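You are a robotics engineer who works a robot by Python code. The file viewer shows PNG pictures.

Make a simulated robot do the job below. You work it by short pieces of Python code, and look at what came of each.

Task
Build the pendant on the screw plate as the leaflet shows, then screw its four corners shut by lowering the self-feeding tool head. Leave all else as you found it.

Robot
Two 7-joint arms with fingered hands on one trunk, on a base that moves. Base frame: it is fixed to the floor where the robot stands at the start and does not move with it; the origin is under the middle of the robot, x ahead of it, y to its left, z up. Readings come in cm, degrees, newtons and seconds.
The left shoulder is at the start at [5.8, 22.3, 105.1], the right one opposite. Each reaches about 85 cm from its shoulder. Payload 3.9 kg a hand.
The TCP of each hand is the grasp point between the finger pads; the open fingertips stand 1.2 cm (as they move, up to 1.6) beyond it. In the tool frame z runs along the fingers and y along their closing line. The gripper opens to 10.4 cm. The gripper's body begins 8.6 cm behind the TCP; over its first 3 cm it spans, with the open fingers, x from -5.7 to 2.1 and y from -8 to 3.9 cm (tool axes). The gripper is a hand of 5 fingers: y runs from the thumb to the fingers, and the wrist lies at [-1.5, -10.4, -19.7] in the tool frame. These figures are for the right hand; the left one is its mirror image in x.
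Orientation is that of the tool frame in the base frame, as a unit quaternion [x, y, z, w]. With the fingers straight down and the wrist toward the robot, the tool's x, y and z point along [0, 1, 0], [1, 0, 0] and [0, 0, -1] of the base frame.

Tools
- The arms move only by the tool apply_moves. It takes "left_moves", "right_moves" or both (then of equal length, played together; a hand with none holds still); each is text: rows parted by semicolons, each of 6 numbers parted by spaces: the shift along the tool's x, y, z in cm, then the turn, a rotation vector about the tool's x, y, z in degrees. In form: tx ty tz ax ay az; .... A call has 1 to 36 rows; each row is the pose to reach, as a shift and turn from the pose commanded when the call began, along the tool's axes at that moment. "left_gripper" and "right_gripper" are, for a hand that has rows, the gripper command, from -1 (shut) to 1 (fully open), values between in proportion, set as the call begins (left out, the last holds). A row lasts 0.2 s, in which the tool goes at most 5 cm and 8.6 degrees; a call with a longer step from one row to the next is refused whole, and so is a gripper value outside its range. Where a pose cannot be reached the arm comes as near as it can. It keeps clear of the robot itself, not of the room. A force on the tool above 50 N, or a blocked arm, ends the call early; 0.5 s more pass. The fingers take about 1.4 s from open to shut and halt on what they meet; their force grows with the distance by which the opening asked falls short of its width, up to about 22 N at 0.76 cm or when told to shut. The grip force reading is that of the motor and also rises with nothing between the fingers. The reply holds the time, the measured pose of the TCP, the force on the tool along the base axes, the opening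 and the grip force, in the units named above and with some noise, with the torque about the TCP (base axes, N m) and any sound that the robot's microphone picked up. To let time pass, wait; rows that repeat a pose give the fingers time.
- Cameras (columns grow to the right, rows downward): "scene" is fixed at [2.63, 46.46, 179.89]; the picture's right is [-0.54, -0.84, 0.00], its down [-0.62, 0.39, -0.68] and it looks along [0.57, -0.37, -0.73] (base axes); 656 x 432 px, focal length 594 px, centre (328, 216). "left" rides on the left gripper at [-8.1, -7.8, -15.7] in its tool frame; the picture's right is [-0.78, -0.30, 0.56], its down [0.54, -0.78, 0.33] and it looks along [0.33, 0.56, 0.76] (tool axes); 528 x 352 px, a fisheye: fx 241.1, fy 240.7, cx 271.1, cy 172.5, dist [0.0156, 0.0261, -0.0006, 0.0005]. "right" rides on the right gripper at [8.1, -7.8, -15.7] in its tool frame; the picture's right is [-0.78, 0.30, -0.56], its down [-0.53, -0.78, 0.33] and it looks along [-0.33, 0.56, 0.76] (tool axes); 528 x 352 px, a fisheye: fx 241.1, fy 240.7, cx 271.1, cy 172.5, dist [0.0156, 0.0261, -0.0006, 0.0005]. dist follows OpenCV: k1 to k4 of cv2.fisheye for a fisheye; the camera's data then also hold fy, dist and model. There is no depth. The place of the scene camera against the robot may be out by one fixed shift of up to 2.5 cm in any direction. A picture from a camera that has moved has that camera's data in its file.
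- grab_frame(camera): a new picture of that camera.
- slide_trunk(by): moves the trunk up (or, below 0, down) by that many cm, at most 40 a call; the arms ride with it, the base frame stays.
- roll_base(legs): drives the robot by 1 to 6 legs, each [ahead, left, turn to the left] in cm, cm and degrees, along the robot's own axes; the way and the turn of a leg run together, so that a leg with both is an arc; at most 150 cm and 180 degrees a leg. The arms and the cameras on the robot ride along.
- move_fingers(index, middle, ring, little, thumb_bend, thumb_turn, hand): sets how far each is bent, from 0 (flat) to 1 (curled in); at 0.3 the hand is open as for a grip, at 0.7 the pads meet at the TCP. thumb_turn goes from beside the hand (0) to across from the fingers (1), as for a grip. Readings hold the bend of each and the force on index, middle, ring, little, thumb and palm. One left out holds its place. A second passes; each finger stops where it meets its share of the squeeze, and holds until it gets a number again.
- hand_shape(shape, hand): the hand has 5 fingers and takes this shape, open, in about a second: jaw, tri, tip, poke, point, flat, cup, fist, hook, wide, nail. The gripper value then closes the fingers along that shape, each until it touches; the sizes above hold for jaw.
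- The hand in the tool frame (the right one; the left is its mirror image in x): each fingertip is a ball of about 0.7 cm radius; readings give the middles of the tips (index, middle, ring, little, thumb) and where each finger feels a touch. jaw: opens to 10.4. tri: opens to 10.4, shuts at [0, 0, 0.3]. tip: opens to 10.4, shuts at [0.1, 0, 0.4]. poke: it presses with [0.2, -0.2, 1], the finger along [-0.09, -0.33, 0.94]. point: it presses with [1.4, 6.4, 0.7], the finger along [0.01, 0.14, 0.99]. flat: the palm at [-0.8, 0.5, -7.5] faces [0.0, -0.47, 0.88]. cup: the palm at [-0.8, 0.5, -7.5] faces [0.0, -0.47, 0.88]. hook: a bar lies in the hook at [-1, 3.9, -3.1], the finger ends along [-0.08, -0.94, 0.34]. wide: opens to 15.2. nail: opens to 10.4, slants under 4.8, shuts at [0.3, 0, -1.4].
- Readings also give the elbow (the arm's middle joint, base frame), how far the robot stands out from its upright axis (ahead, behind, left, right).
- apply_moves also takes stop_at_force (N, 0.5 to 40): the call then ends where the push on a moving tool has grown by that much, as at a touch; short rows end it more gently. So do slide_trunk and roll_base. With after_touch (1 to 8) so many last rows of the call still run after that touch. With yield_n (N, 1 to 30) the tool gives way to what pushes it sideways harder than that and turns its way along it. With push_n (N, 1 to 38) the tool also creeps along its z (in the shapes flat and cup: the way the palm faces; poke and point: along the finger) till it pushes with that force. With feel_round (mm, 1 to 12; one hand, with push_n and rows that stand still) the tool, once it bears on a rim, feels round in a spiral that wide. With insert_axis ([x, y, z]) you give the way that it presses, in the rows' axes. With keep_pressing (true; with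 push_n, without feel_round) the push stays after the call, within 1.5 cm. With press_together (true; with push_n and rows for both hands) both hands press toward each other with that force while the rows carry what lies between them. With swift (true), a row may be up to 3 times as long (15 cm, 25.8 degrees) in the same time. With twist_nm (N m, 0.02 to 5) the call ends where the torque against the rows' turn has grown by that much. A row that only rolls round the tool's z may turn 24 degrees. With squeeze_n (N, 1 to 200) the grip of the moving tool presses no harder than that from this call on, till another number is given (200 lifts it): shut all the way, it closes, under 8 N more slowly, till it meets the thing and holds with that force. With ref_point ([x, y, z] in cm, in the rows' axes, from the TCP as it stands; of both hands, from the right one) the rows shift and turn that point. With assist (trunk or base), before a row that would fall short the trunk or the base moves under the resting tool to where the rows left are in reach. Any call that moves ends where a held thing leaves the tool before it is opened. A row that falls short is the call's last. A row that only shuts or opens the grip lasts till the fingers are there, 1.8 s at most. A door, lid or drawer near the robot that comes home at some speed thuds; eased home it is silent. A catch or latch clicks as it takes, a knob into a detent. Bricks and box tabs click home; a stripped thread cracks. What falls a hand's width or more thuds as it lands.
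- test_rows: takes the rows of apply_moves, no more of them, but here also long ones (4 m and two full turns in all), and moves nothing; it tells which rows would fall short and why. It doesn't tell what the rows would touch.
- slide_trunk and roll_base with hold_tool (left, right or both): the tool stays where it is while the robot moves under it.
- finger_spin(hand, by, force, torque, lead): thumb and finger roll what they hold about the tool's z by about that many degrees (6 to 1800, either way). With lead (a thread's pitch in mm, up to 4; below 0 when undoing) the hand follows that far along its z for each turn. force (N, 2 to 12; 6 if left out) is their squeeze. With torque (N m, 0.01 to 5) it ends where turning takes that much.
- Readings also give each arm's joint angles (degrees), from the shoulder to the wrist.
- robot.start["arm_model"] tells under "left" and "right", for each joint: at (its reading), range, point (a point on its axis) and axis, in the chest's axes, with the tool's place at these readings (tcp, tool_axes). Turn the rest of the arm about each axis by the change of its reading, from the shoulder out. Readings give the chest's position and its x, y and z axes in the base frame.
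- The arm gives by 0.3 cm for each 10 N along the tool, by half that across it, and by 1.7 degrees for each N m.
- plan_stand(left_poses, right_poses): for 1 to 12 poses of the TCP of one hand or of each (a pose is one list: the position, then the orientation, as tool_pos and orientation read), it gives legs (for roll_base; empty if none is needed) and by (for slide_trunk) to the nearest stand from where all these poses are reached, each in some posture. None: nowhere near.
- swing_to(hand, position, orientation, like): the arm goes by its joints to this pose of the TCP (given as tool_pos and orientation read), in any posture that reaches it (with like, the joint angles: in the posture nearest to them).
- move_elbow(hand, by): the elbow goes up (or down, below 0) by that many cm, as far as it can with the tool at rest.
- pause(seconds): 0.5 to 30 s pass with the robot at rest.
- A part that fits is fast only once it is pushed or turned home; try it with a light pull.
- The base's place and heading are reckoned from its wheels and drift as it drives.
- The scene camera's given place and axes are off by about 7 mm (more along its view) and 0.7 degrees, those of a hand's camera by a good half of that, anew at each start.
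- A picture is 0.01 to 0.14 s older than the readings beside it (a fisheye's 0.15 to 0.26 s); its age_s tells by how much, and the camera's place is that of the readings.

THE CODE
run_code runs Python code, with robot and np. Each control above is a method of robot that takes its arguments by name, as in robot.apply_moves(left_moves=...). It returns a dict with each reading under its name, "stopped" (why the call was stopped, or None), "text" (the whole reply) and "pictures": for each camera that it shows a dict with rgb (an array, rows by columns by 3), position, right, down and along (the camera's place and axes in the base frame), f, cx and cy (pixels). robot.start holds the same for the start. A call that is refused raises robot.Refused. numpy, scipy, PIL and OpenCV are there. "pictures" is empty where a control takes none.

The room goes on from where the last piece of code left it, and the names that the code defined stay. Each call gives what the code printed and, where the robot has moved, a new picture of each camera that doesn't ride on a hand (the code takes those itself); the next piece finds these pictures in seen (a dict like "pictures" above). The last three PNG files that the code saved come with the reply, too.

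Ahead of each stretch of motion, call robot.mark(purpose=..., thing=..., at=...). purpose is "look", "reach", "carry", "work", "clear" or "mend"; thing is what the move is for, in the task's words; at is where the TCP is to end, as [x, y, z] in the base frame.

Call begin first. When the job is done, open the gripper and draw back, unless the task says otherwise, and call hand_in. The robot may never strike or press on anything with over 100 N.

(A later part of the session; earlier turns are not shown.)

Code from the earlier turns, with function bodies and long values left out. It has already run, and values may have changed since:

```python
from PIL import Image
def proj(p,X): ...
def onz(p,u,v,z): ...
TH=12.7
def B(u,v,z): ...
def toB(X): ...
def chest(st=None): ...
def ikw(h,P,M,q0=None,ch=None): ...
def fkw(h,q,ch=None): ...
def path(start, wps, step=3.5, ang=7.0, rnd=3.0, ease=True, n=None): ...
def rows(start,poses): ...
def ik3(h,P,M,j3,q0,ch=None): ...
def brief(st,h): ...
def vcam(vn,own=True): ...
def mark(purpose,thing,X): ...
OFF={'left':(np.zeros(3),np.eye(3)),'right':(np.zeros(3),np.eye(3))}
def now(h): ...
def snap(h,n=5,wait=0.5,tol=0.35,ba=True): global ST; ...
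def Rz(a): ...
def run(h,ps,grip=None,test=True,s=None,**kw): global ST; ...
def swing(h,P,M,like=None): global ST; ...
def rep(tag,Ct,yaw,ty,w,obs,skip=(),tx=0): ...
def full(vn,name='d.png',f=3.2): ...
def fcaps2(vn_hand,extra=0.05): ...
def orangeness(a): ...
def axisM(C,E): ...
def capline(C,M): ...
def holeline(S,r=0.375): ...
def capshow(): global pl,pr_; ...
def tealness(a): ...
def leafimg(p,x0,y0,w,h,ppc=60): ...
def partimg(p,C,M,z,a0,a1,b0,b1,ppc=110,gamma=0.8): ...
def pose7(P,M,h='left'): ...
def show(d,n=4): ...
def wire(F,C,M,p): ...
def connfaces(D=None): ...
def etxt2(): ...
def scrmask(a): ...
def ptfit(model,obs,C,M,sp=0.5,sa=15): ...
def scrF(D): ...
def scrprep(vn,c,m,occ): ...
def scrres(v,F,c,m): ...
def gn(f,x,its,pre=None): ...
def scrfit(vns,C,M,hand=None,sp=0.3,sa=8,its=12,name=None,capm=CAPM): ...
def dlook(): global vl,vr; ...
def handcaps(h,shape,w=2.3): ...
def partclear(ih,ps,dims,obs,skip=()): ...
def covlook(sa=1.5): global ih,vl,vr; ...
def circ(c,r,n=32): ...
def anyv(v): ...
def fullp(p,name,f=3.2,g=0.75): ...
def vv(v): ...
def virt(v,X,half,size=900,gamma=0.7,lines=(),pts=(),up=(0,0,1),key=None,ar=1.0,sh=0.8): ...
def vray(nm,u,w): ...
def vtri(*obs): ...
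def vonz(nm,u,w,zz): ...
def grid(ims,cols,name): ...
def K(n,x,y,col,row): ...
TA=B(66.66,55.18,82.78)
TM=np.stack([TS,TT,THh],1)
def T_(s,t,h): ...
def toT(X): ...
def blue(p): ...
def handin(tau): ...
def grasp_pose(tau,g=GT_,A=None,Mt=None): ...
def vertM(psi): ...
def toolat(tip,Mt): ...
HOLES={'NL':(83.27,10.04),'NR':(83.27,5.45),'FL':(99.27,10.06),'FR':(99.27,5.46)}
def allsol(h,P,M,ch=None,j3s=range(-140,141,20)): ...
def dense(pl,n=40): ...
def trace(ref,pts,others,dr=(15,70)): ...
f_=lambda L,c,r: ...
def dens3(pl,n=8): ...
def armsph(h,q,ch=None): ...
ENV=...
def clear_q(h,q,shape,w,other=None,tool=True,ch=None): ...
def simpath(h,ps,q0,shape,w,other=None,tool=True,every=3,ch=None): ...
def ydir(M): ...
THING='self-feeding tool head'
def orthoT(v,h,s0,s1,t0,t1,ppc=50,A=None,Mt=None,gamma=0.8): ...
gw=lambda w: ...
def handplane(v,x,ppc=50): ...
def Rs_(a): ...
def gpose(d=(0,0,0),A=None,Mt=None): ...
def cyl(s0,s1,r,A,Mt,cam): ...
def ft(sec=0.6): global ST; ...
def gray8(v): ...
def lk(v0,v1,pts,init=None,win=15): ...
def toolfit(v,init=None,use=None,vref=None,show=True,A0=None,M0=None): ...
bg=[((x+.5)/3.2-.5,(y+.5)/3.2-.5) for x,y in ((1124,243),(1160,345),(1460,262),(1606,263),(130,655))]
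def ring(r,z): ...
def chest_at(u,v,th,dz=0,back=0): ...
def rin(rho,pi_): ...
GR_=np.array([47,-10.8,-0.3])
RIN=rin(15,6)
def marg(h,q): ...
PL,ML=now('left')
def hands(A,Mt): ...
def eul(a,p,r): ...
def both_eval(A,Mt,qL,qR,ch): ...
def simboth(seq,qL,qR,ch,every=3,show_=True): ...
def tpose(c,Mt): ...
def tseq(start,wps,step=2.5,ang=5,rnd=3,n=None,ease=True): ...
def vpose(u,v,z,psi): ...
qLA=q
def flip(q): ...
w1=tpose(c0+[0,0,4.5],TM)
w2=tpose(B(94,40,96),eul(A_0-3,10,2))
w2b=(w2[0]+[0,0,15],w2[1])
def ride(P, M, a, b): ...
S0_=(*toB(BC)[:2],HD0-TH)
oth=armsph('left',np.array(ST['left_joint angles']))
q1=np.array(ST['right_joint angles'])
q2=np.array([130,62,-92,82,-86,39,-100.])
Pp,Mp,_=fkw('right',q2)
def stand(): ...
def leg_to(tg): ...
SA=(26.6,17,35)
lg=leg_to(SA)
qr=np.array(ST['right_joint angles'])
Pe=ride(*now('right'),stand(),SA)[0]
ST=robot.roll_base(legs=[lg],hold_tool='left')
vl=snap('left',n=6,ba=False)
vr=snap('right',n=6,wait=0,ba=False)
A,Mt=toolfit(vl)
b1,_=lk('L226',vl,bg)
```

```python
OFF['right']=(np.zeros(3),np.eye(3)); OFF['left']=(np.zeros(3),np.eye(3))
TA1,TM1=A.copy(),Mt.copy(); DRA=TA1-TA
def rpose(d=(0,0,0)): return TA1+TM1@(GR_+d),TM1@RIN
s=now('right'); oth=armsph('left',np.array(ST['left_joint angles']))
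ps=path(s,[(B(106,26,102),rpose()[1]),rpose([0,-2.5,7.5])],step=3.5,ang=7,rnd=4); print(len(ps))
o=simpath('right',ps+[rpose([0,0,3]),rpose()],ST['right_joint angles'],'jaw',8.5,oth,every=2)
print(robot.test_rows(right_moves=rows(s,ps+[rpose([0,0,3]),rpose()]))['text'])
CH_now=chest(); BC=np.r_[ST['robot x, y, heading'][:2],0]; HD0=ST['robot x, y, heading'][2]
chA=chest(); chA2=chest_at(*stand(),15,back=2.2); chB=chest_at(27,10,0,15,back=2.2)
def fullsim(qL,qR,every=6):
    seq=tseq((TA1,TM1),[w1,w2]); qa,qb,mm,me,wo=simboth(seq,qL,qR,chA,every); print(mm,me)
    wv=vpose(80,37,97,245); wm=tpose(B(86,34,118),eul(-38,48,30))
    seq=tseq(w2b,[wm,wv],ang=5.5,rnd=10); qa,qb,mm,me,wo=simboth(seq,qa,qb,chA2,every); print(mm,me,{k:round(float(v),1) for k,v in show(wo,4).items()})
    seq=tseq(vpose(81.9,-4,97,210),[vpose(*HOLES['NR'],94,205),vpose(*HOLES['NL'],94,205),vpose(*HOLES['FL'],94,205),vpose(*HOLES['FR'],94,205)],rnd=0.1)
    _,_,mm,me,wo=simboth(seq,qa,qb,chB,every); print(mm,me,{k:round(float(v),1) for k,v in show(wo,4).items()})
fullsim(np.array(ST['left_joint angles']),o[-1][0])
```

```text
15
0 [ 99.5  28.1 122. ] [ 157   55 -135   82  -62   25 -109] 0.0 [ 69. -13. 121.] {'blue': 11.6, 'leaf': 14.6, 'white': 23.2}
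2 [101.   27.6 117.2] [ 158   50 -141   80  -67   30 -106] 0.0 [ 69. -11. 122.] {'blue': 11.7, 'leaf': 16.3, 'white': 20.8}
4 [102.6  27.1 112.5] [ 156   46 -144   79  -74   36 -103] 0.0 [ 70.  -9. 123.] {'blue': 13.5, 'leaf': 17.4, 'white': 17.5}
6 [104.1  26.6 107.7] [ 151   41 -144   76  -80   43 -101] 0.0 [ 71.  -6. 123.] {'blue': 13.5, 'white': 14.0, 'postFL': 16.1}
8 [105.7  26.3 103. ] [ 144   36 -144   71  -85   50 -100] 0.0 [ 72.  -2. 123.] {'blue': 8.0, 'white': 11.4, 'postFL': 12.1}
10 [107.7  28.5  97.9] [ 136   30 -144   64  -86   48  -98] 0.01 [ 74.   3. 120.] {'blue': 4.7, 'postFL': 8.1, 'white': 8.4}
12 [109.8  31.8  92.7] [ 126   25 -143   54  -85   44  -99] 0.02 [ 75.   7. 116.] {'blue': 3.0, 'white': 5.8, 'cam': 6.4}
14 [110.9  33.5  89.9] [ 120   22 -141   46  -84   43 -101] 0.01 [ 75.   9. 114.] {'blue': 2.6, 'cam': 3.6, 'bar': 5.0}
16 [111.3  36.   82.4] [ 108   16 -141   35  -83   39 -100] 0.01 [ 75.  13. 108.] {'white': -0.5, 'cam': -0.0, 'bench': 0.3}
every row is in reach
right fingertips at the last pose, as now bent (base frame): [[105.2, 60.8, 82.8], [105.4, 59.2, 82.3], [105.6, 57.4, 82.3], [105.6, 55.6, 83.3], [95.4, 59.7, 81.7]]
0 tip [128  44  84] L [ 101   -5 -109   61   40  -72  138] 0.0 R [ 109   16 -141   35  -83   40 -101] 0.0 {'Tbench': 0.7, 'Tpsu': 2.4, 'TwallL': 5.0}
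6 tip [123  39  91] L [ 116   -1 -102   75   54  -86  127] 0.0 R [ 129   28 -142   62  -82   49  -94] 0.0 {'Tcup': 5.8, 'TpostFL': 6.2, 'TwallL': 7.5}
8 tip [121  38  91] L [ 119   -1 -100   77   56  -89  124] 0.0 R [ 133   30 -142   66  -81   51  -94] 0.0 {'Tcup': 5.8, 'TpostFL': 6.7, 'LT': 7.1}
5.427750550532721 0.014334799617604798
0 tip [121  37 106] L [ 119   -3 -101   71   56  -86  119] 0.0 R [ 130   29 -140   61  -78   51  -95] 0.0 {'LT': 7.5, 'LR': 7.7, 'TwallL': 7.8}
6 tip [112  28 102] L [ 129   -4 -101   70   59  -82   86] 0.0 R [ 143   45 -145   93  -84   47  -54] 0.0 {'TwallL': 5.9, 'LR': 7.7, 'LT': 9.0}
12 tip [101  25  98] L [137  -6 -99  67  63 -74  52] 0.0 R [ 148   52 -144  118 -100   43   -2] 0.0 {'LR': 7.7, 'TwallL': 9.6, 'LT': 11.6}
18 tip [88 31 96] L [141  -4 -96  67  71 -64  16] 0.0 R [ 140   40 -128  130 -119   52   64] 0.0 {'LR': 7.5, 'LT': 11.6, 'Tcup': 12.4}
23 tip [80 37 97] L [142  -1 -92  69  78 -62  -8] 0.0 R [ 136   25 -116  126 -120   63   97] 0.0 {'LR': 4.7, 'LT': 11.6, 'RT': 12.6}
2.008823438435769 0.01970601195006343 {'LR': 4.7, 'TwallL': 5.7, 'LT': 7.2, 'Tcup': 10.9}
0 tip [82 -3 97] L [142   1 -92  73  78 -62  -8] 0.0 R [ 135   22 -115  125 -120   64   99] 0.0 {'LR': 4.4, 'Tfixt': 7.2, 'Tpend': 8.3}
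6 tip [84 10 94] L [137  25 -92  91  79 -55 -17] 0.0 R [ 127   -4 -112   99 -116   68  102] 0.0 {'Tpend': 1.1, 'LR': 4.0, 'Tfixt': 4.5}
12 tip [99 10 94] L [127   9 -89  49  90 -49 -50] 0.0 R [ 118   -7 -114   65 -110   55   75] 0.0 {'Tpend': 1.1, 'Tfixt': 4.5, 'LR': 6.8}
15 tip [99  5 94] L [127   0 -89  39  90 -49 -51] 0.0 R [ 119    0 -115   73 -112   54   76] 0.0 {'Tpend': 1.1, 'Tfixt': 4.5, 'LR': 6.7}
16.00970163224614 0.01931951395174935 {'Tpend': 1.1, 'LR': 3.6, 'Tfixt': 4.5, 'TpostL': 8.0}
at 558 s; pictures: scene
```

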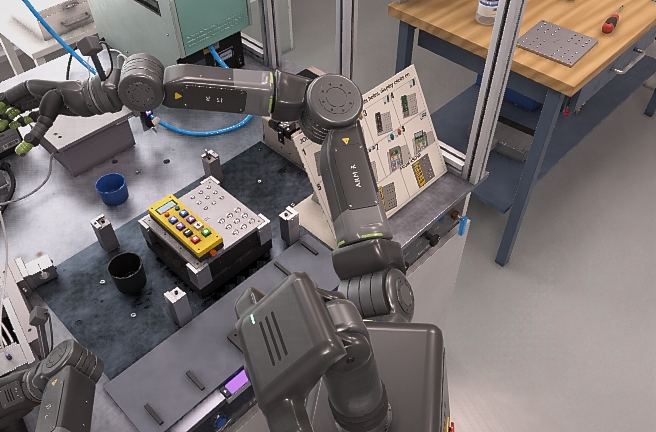

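```python
mark('reach',THING,rpose()[0])
run('right',ps,s=s); print(etxt2())
qr=np.array(ST['right_joint angles']); P,M=now('right')
q3,e,m=ik3('right',P,M,-98,qr); dz=fkw('right',q3)[2][3][2]-fkw('right',qr)[2][3][2]; print(np.round(q3),dz)
if dz<-2:
    ST=robot.move_elbow(hand='right',by=round(float(dz),1)); brief(ST,'right'); print(etxt2())
vr=snap('right',n=6,ba=False); vl=snap('left',n=4,wait=0,ba=False); full(vr,'a.png'); full(vl,'b.png')
```

```text
right t 562.6 B [110.68  33.92  90.03] yaw -9.7 zax [ 0.14  0.24 -0.96] F [ 0.19 -0.97 -0.3 ] T [0.02 0.02 0.  ] w 8.57 gf 0.0 ff [0.0, 0.1, 0.0, 0.1, 0.0, 0.1]
   q [114.1, 27.0, -120.9, 46.7, -101.4, 51.1, -100.6] elbow [ 76.16   7.46 110.96] tips [0.61, 4.9, 0.4] [-0.02, -4.94, 0.3] stopped: None
[]
None
[ 106.   29.  -98.   46. -118.   59. -105.] -3.6878589159812236
right t 563.8 B [110.76  33.76  89.94] yaw -9.6 zax [ 0.14  0.24 -0.96] F [0.34 0.13 0.  ] T [-0.01 -0.03  0.01] w 8.57 gf 0.0 ff [0.0, 0.0, 0.1, 0.0, 0.1, 0.0]
   q [105.5, 29.4, -98.6, 46.5, -117.8, 58.6, -103.8] elbow [ 76.84   6.92 108.01] tips [0.61, 4.9, 0.4] [-0.02, -4.94, 0.3] stopped: None
[]
None
R232 landmarks 0 TCP [110.83  33.81  89.97] yaw -9.67 zax [0.1413, 0.2433] VD None F [-0.13  0.34  0.2 ] w 8.57
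L233 landmarks 0 TCP [89.11 50.92 82.22] yaw 80.00 zax [0.568, 0.0683] VD None F [-1.88  4.83 -3.  ] w 2.69
at 564 s; pictures: scene, a.png, b.png
```

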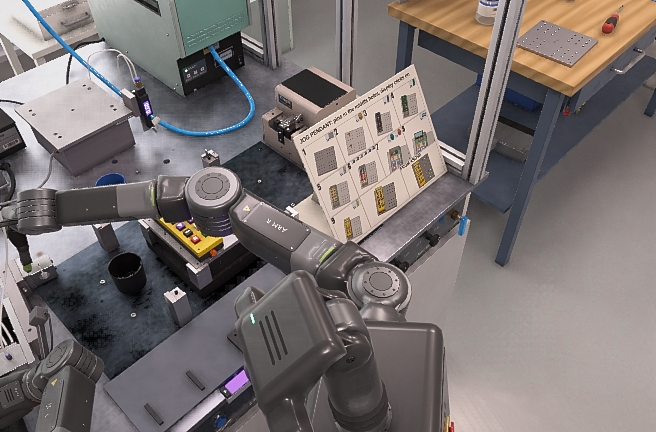

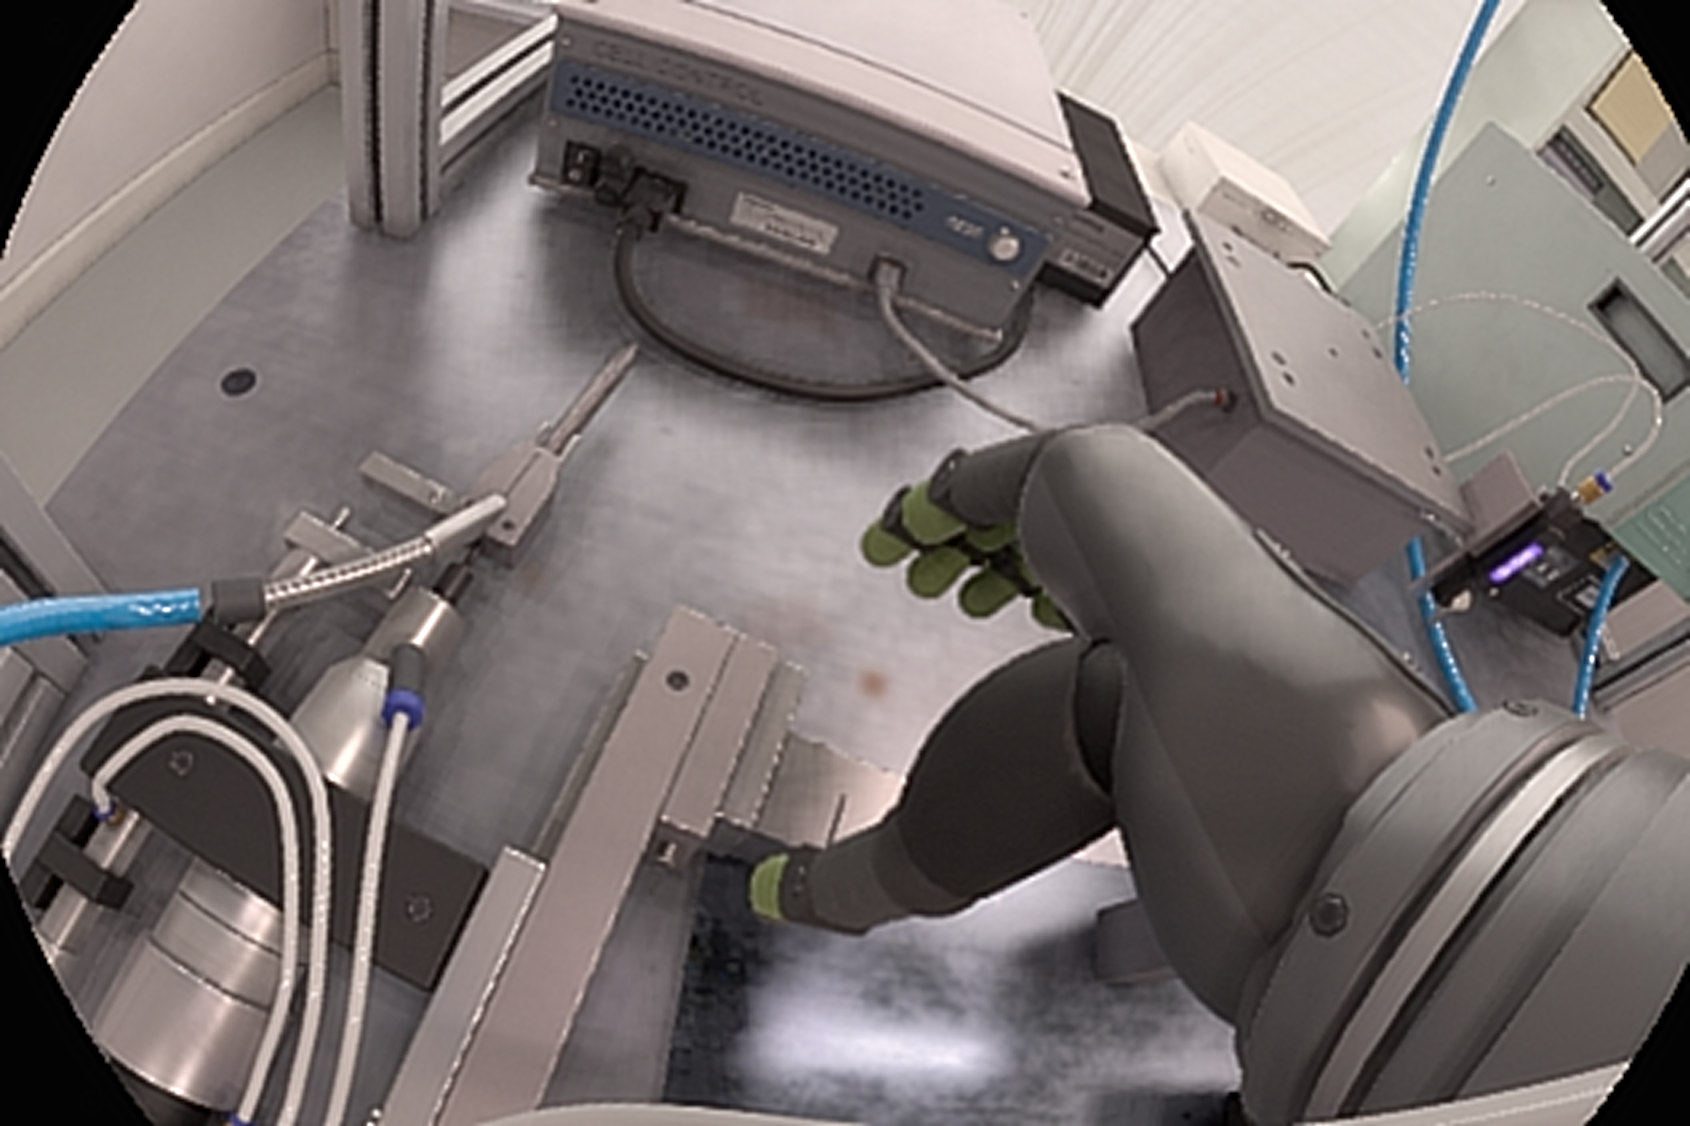

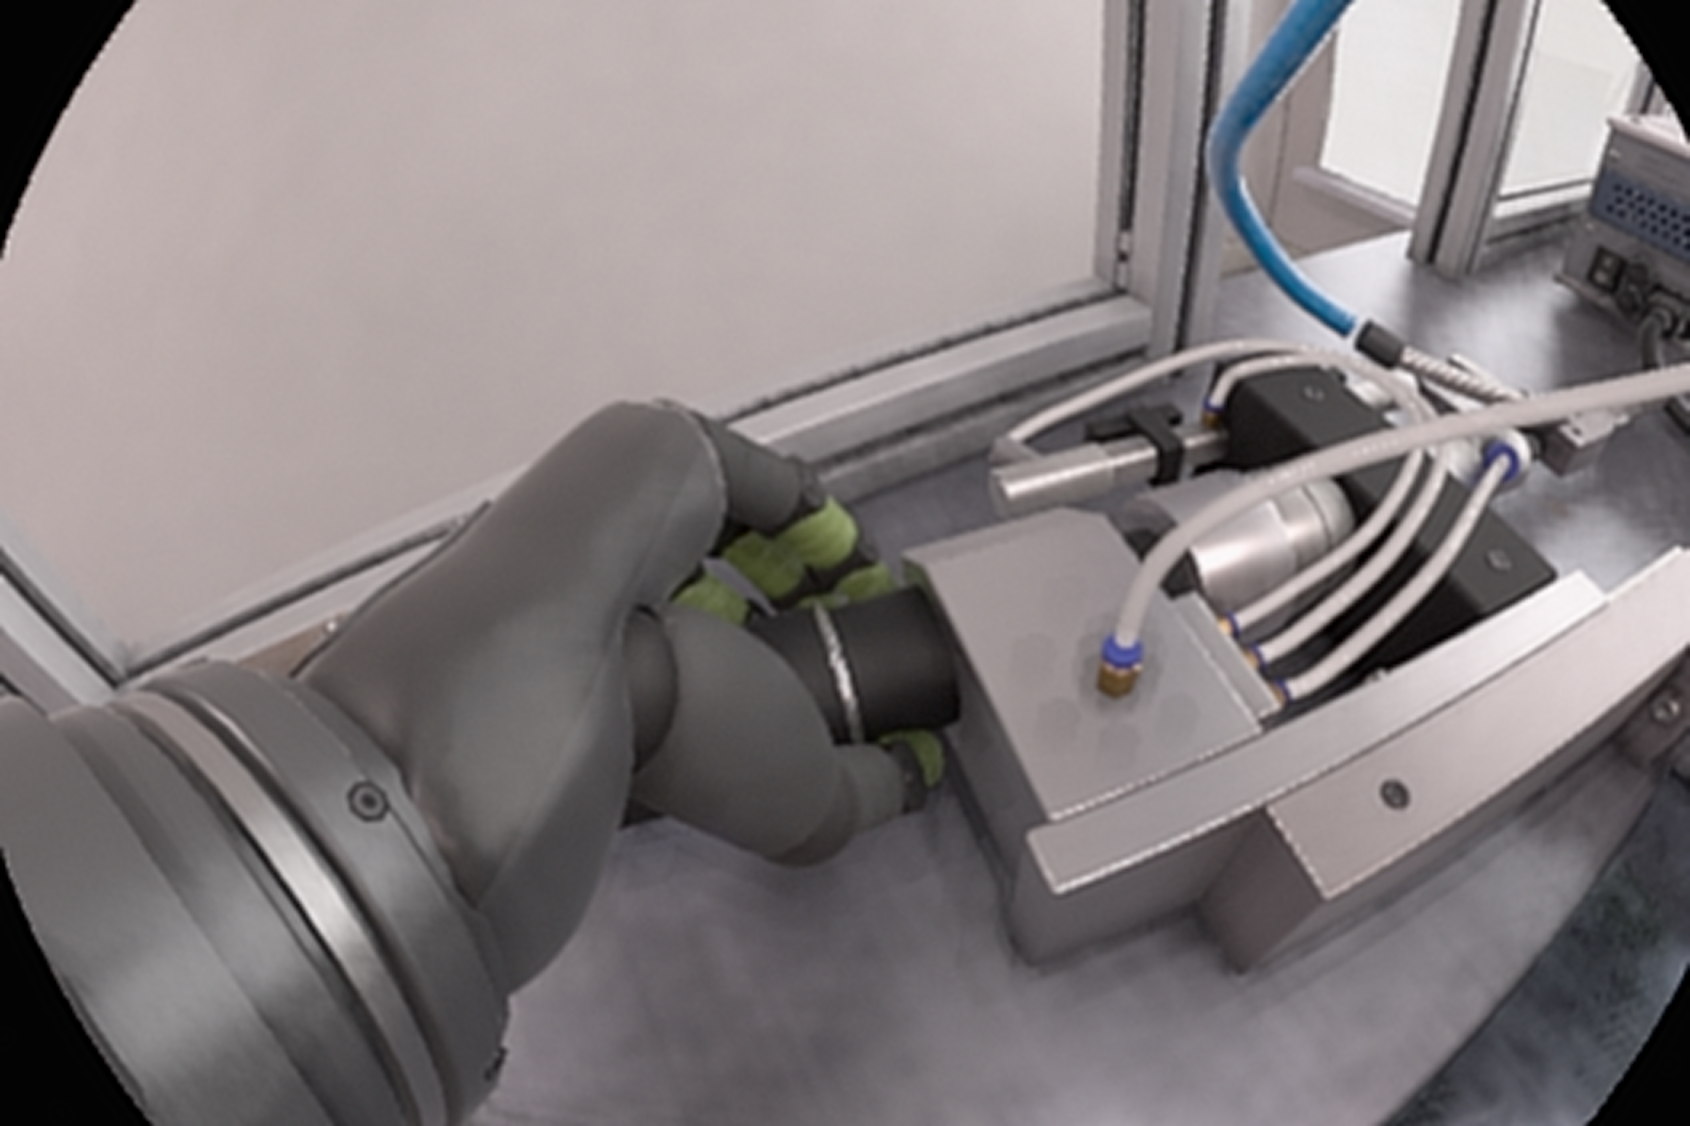

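```python
print(np.round((vcam(vr)['position']-TA1)@TM1,2))
Image.fromarray(orthoT(vr,2.45,35,54,-18,-3,75,TA1,TM1)).save('c.png')
Image.fromarray(orthoT(vr,0,44,66,-5,7,80,TA1,TM1)).save('d.png')
Image.fromarray(virt(vr,B(138,42,85),16,1400,ar=0.5)).save('b.png')
```

```text
[37.48 -9.19 24.13]
at 564 s; pictures: c.png, d.png, b.png
```

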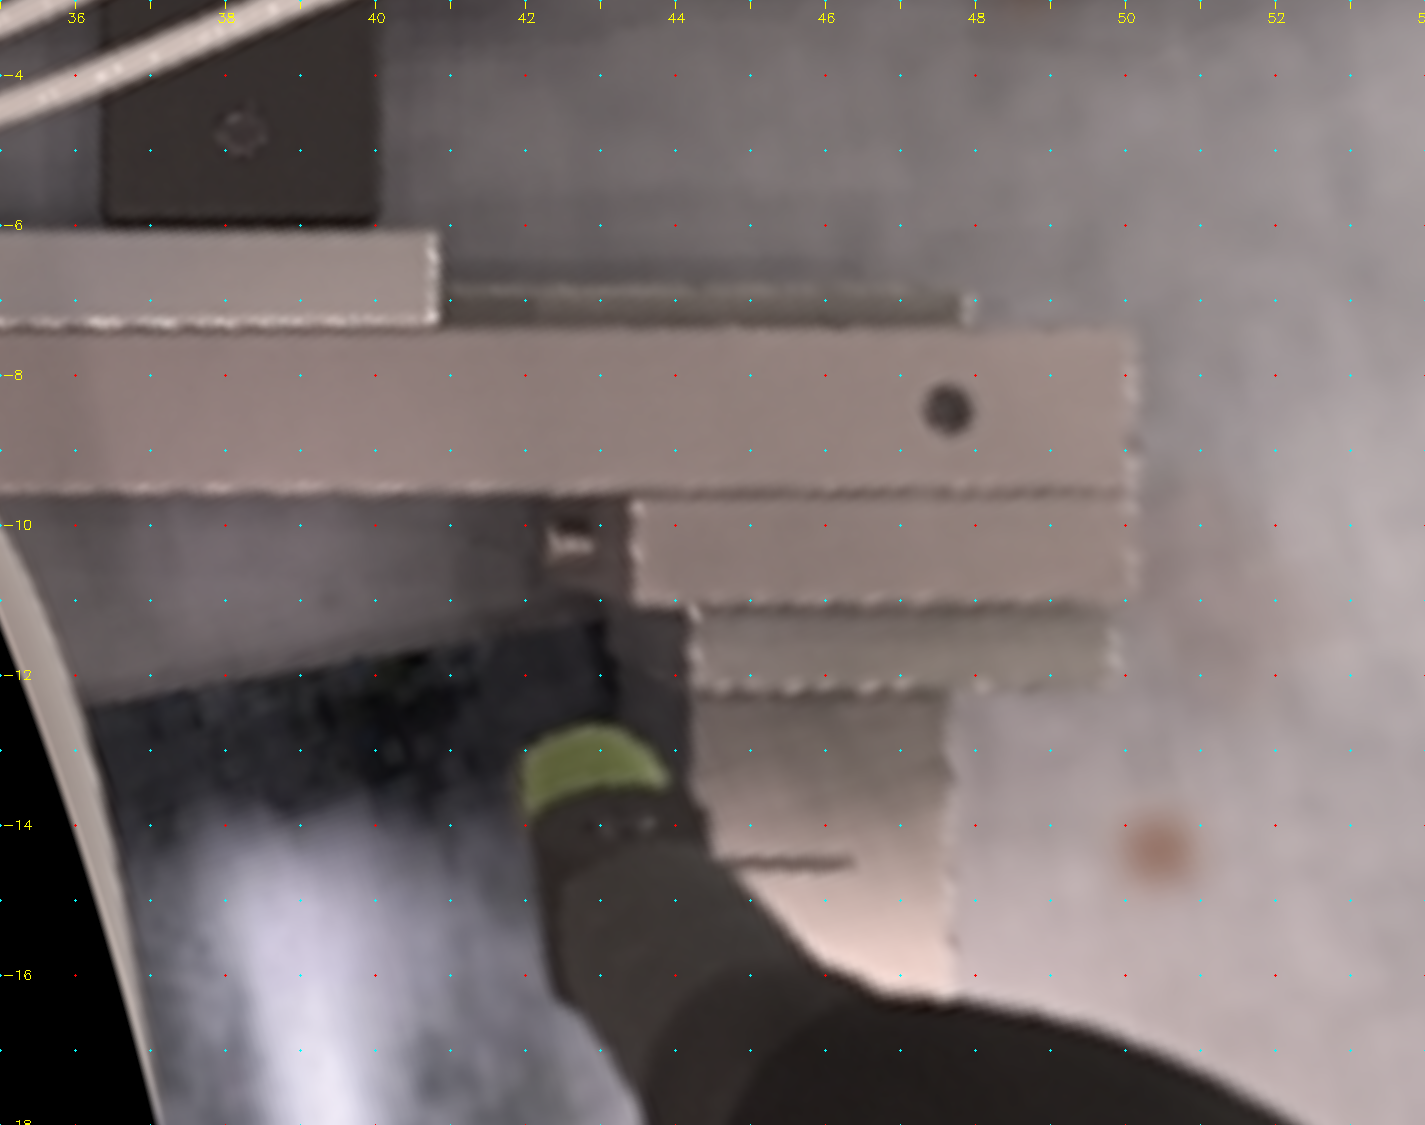

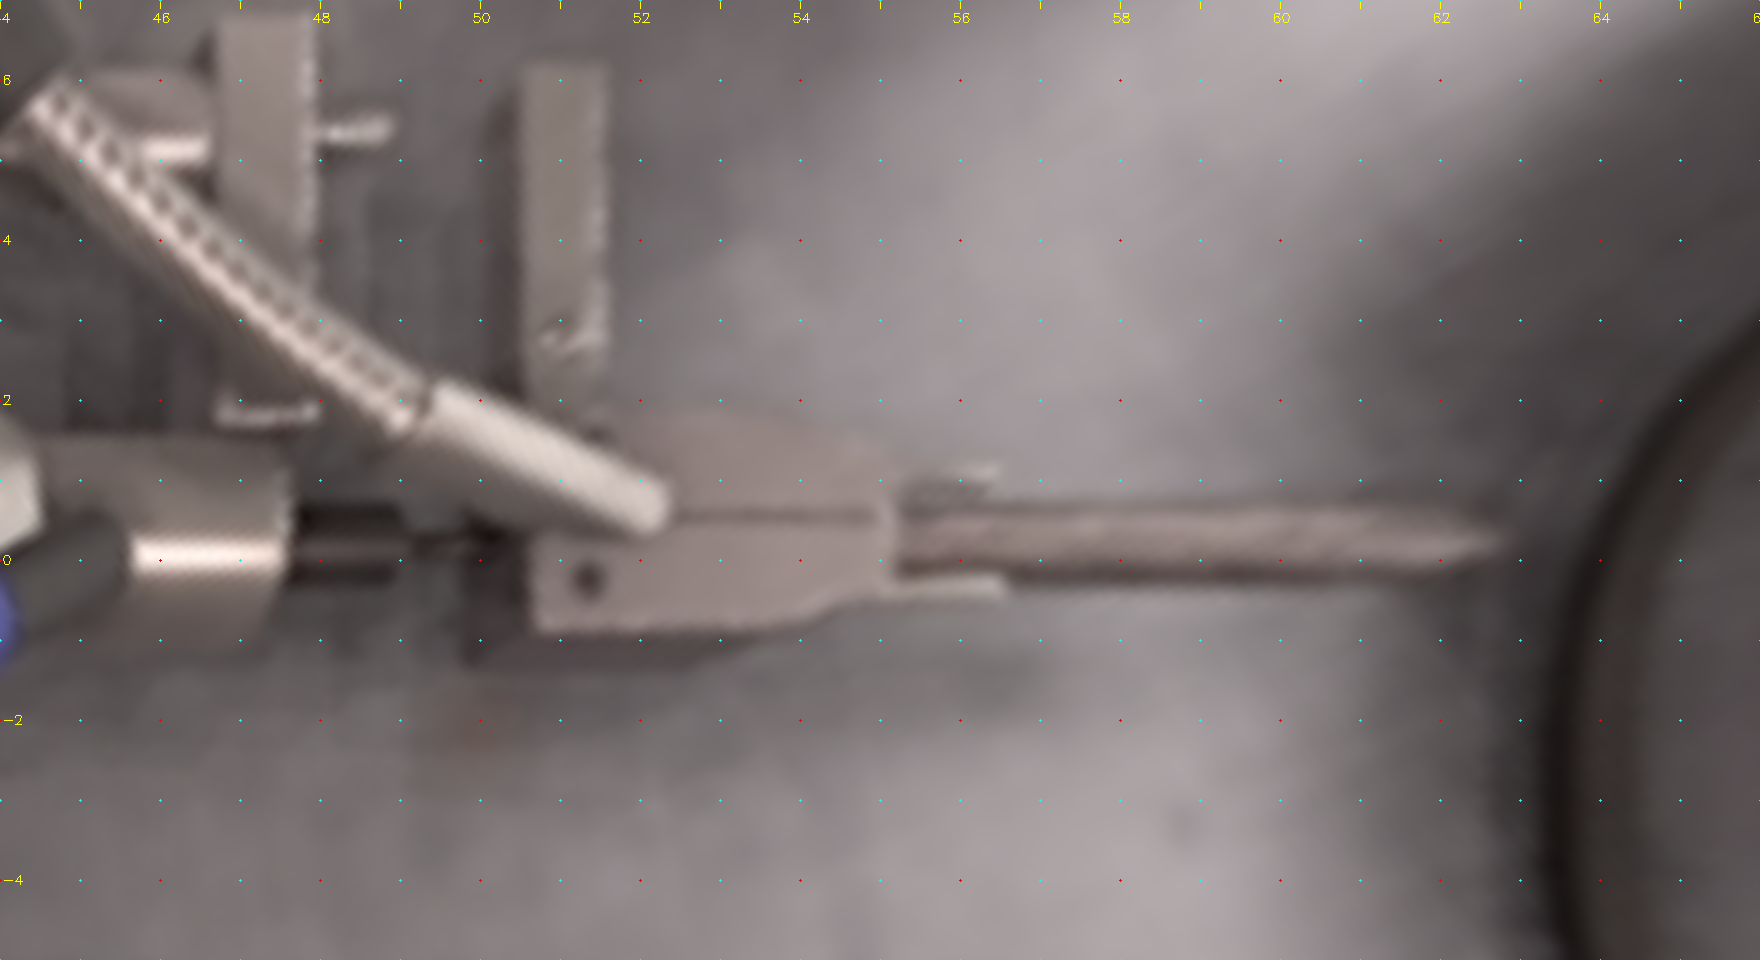

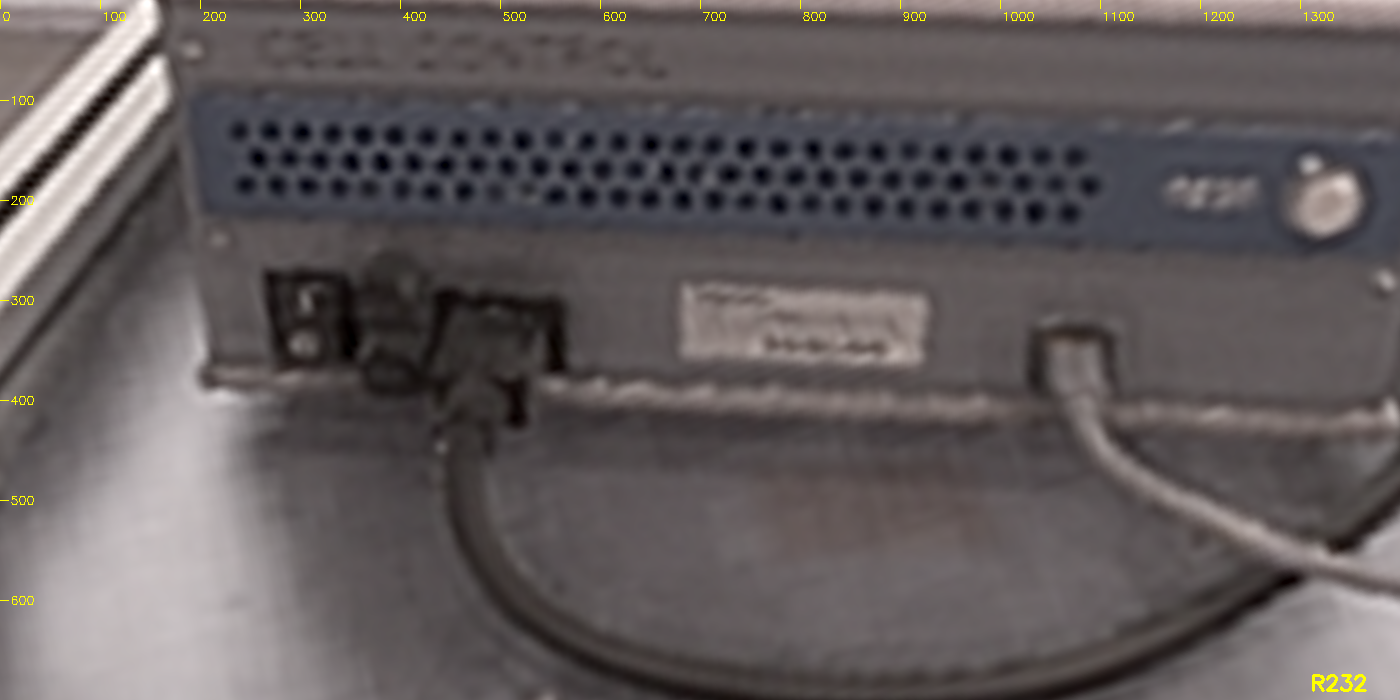

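```python
GR_=np.array([46.8,-10.7,-0.3]); mark('reach',THING,rpose()[0])
s=now('right')
ps=path(s,[rpose([-0.15,-1.0,4.2])],step=2.0,ease=False)+[rpose([-0.1,-0.7,2.9]),rpose([-0.05,-0.45,1.8]),rpose([0,-0.2,0.8]),rpose([0,-0.05,0.2]),rpose()]
run('right',ps,s=s,stop_at_force=5)
vr=snap('right',n=6,ba=False); P,M=now('right'); toT1=lambda X:np.round((X-TA1)@TM1,2)
print(toT1(P),[toT1(P+M@np.array(t)) for t in ST['right_fingertips']],ST['right_finger forces'])
full(vr,'a.png'); Image.fromarray(orthoT(vr,2.45,35,54,-18,-3,75,TA1,TM1)).save('c.png')
```

```text
right t 568.1 B [110.87  36.14  82.3 ] yaw -9.7 zax [ 0.15  0.24 -0.96] F [ 0.3  -0.48  0.  ] T [-0.02  0.    0.01] w 8.57 gf 0.1 ff [0.0, 0.0, 0.0, 0.0, 0.0, 0.0]
   q [98.1, 23.3, -99.9, 37.6, -119.9, 51.6, -101.5] elbow [ 75.71  10.34 103.54] tips [0.61, 4.9, 0.4] [-0.02, -4.94, 0.3] stopped: None
R234 landmarks 0 TCP [111.09  36.13  82.42] yaw -9.62 zax [0.1481, 0.237] VD None F [ 0.2  -0.04 -0.4 ] w 8.57
[ 46.76 -10.66  -0.32] [array([51.66, -9.96, -0.01]), array([ 51.71, -11.62,  -0.5 ]), array([ 51.81, -13.34,  -0.45]), array([ 51.65, -15.23,   0.57]), array([ 41.89, -10.62,  -1.15])] [0.0, 0.1, 0.0, 0.1, 0.1, 0.0]
at 569 s; pictures: scene, a.png, c.png
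```

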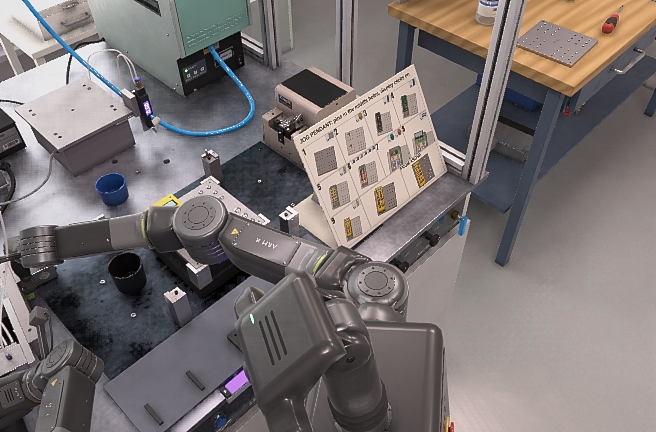

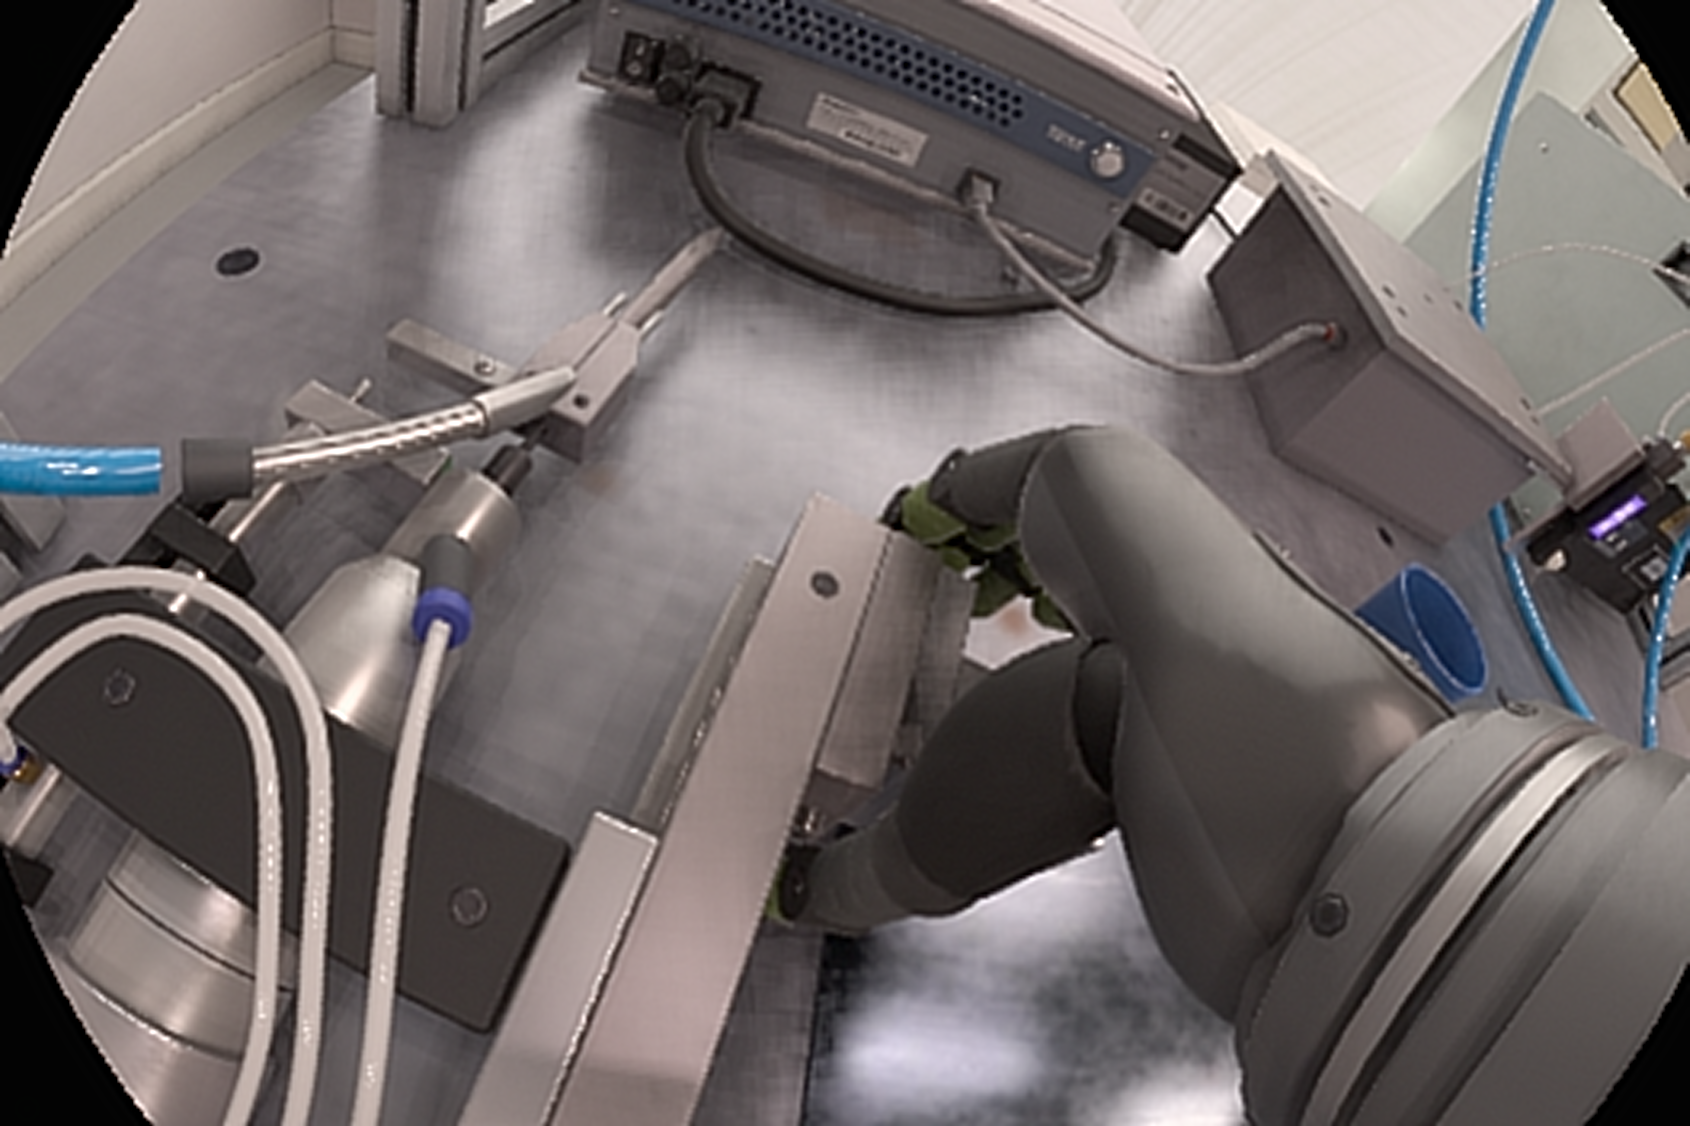

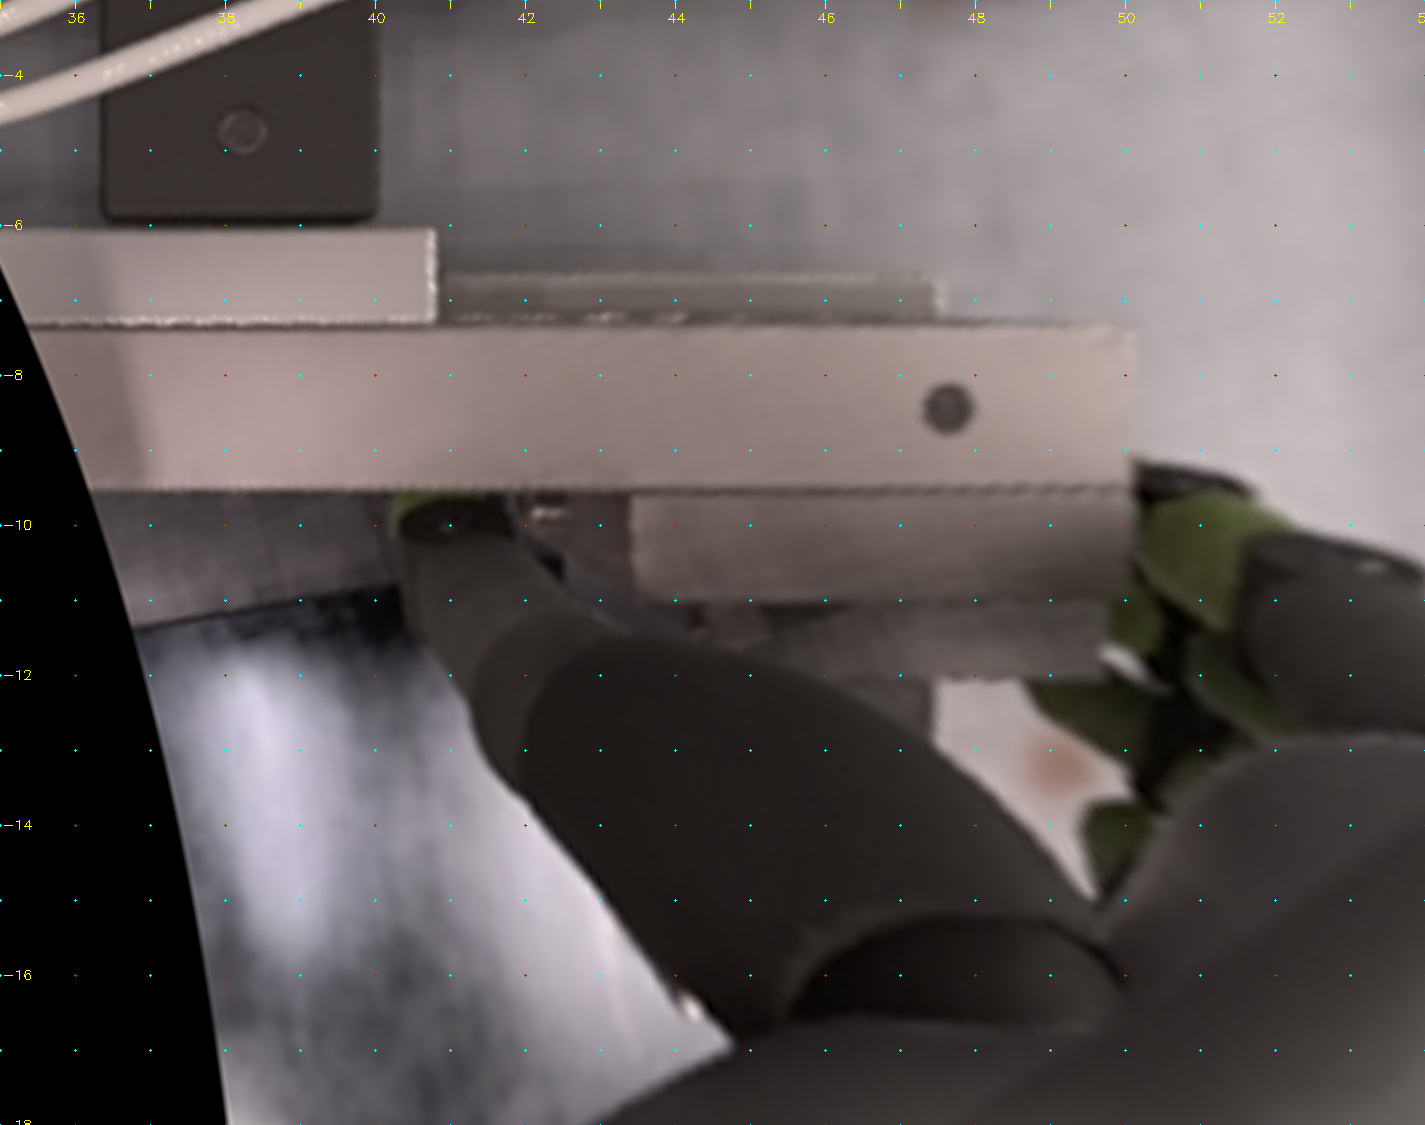

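```python
s=now('right'); run('right',[s],s=s,grip=-1,squeeze_n=200)
vr=snap('right',n=6,ba=False); vl=snap('left',n=5,wait=0,ba=False); P,M=now('right')
print(toT1(P),[toT1(P+M@np.array(t)) for t in ST['right_fingertips']],ST['right_finger forces'],ST['right_bend'])
print('touch',[toT1(P+M@np.array(t)) if isinstance(t,(list,tuple)) else t for t in ST['right_touch']] if isinstance(ST['right_touch'],list) else ST['right_touch'])
print('FL',toB(ST['left_mean force']),'FR',toB(ST['right_mean force']),toB(ST['right_ft_torque']))
full(vr,'a.png')
```

```text
right t 570.1 B [110.82  36.17  82.29] yaw -9.7 zax [ 0.15  0.24 -0.96] F [-1.5 -1.2 -0.2] T [ 0.    0.09 -0.03] w 6.14 gf 22.2 ff [7.6, 4.4, 0.0, 0.1, 13.7, 0.1]
   q [98.1, 23.3, -99.9, 37.7, -119.9, 51.6, -101.5] elbow [ 75.71  10.34 103.54] tips [0.56, 3.86, 0.4] [0.03, -3.78, 0.35] stopped: None
R235 landmarks 0 TCP [111.03  36.18  82.48] yaw -9.59 zax [0.1435, 0.2381] VD None F [-1.45 -0.08 -1.2 ] w 5.91
L236 landmarks 0 TCP [89.1  50.95 82.21] yaw 80.13 zax [0.5698, 0.0692] VD None F [-1.93  4.64 -4.5 ] w 2.6
[ 46.7  -10.62  -0.25] [array([ 50.6 , -10.14,  -0.13]), array([ 50.56, -11.58,  -0.53]), array([ 50.  , -13.31,  -0.62]), array([ 50.04, -15.11,   0.23]), array([ 42.97, -10.51,  -0.98])] [12.1, 7.3, 0.0, 0.0, 20.8, 0.0] [0.46, 0.46, 0.51, 0.51, 0.49, 1.0]
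touch [array([50.14, -9.94, -0.11]), array([ 50.11, -11.62,  -0.36]), None, None, array([ 43.46, -10.52,  -0.97])]
FL [-1.6   4.87 -4.  ] FR [-2.03 -0.05 -0.31] [-0.01  0.12  0.05]
at 571 s; pictures: scene, a.png
```

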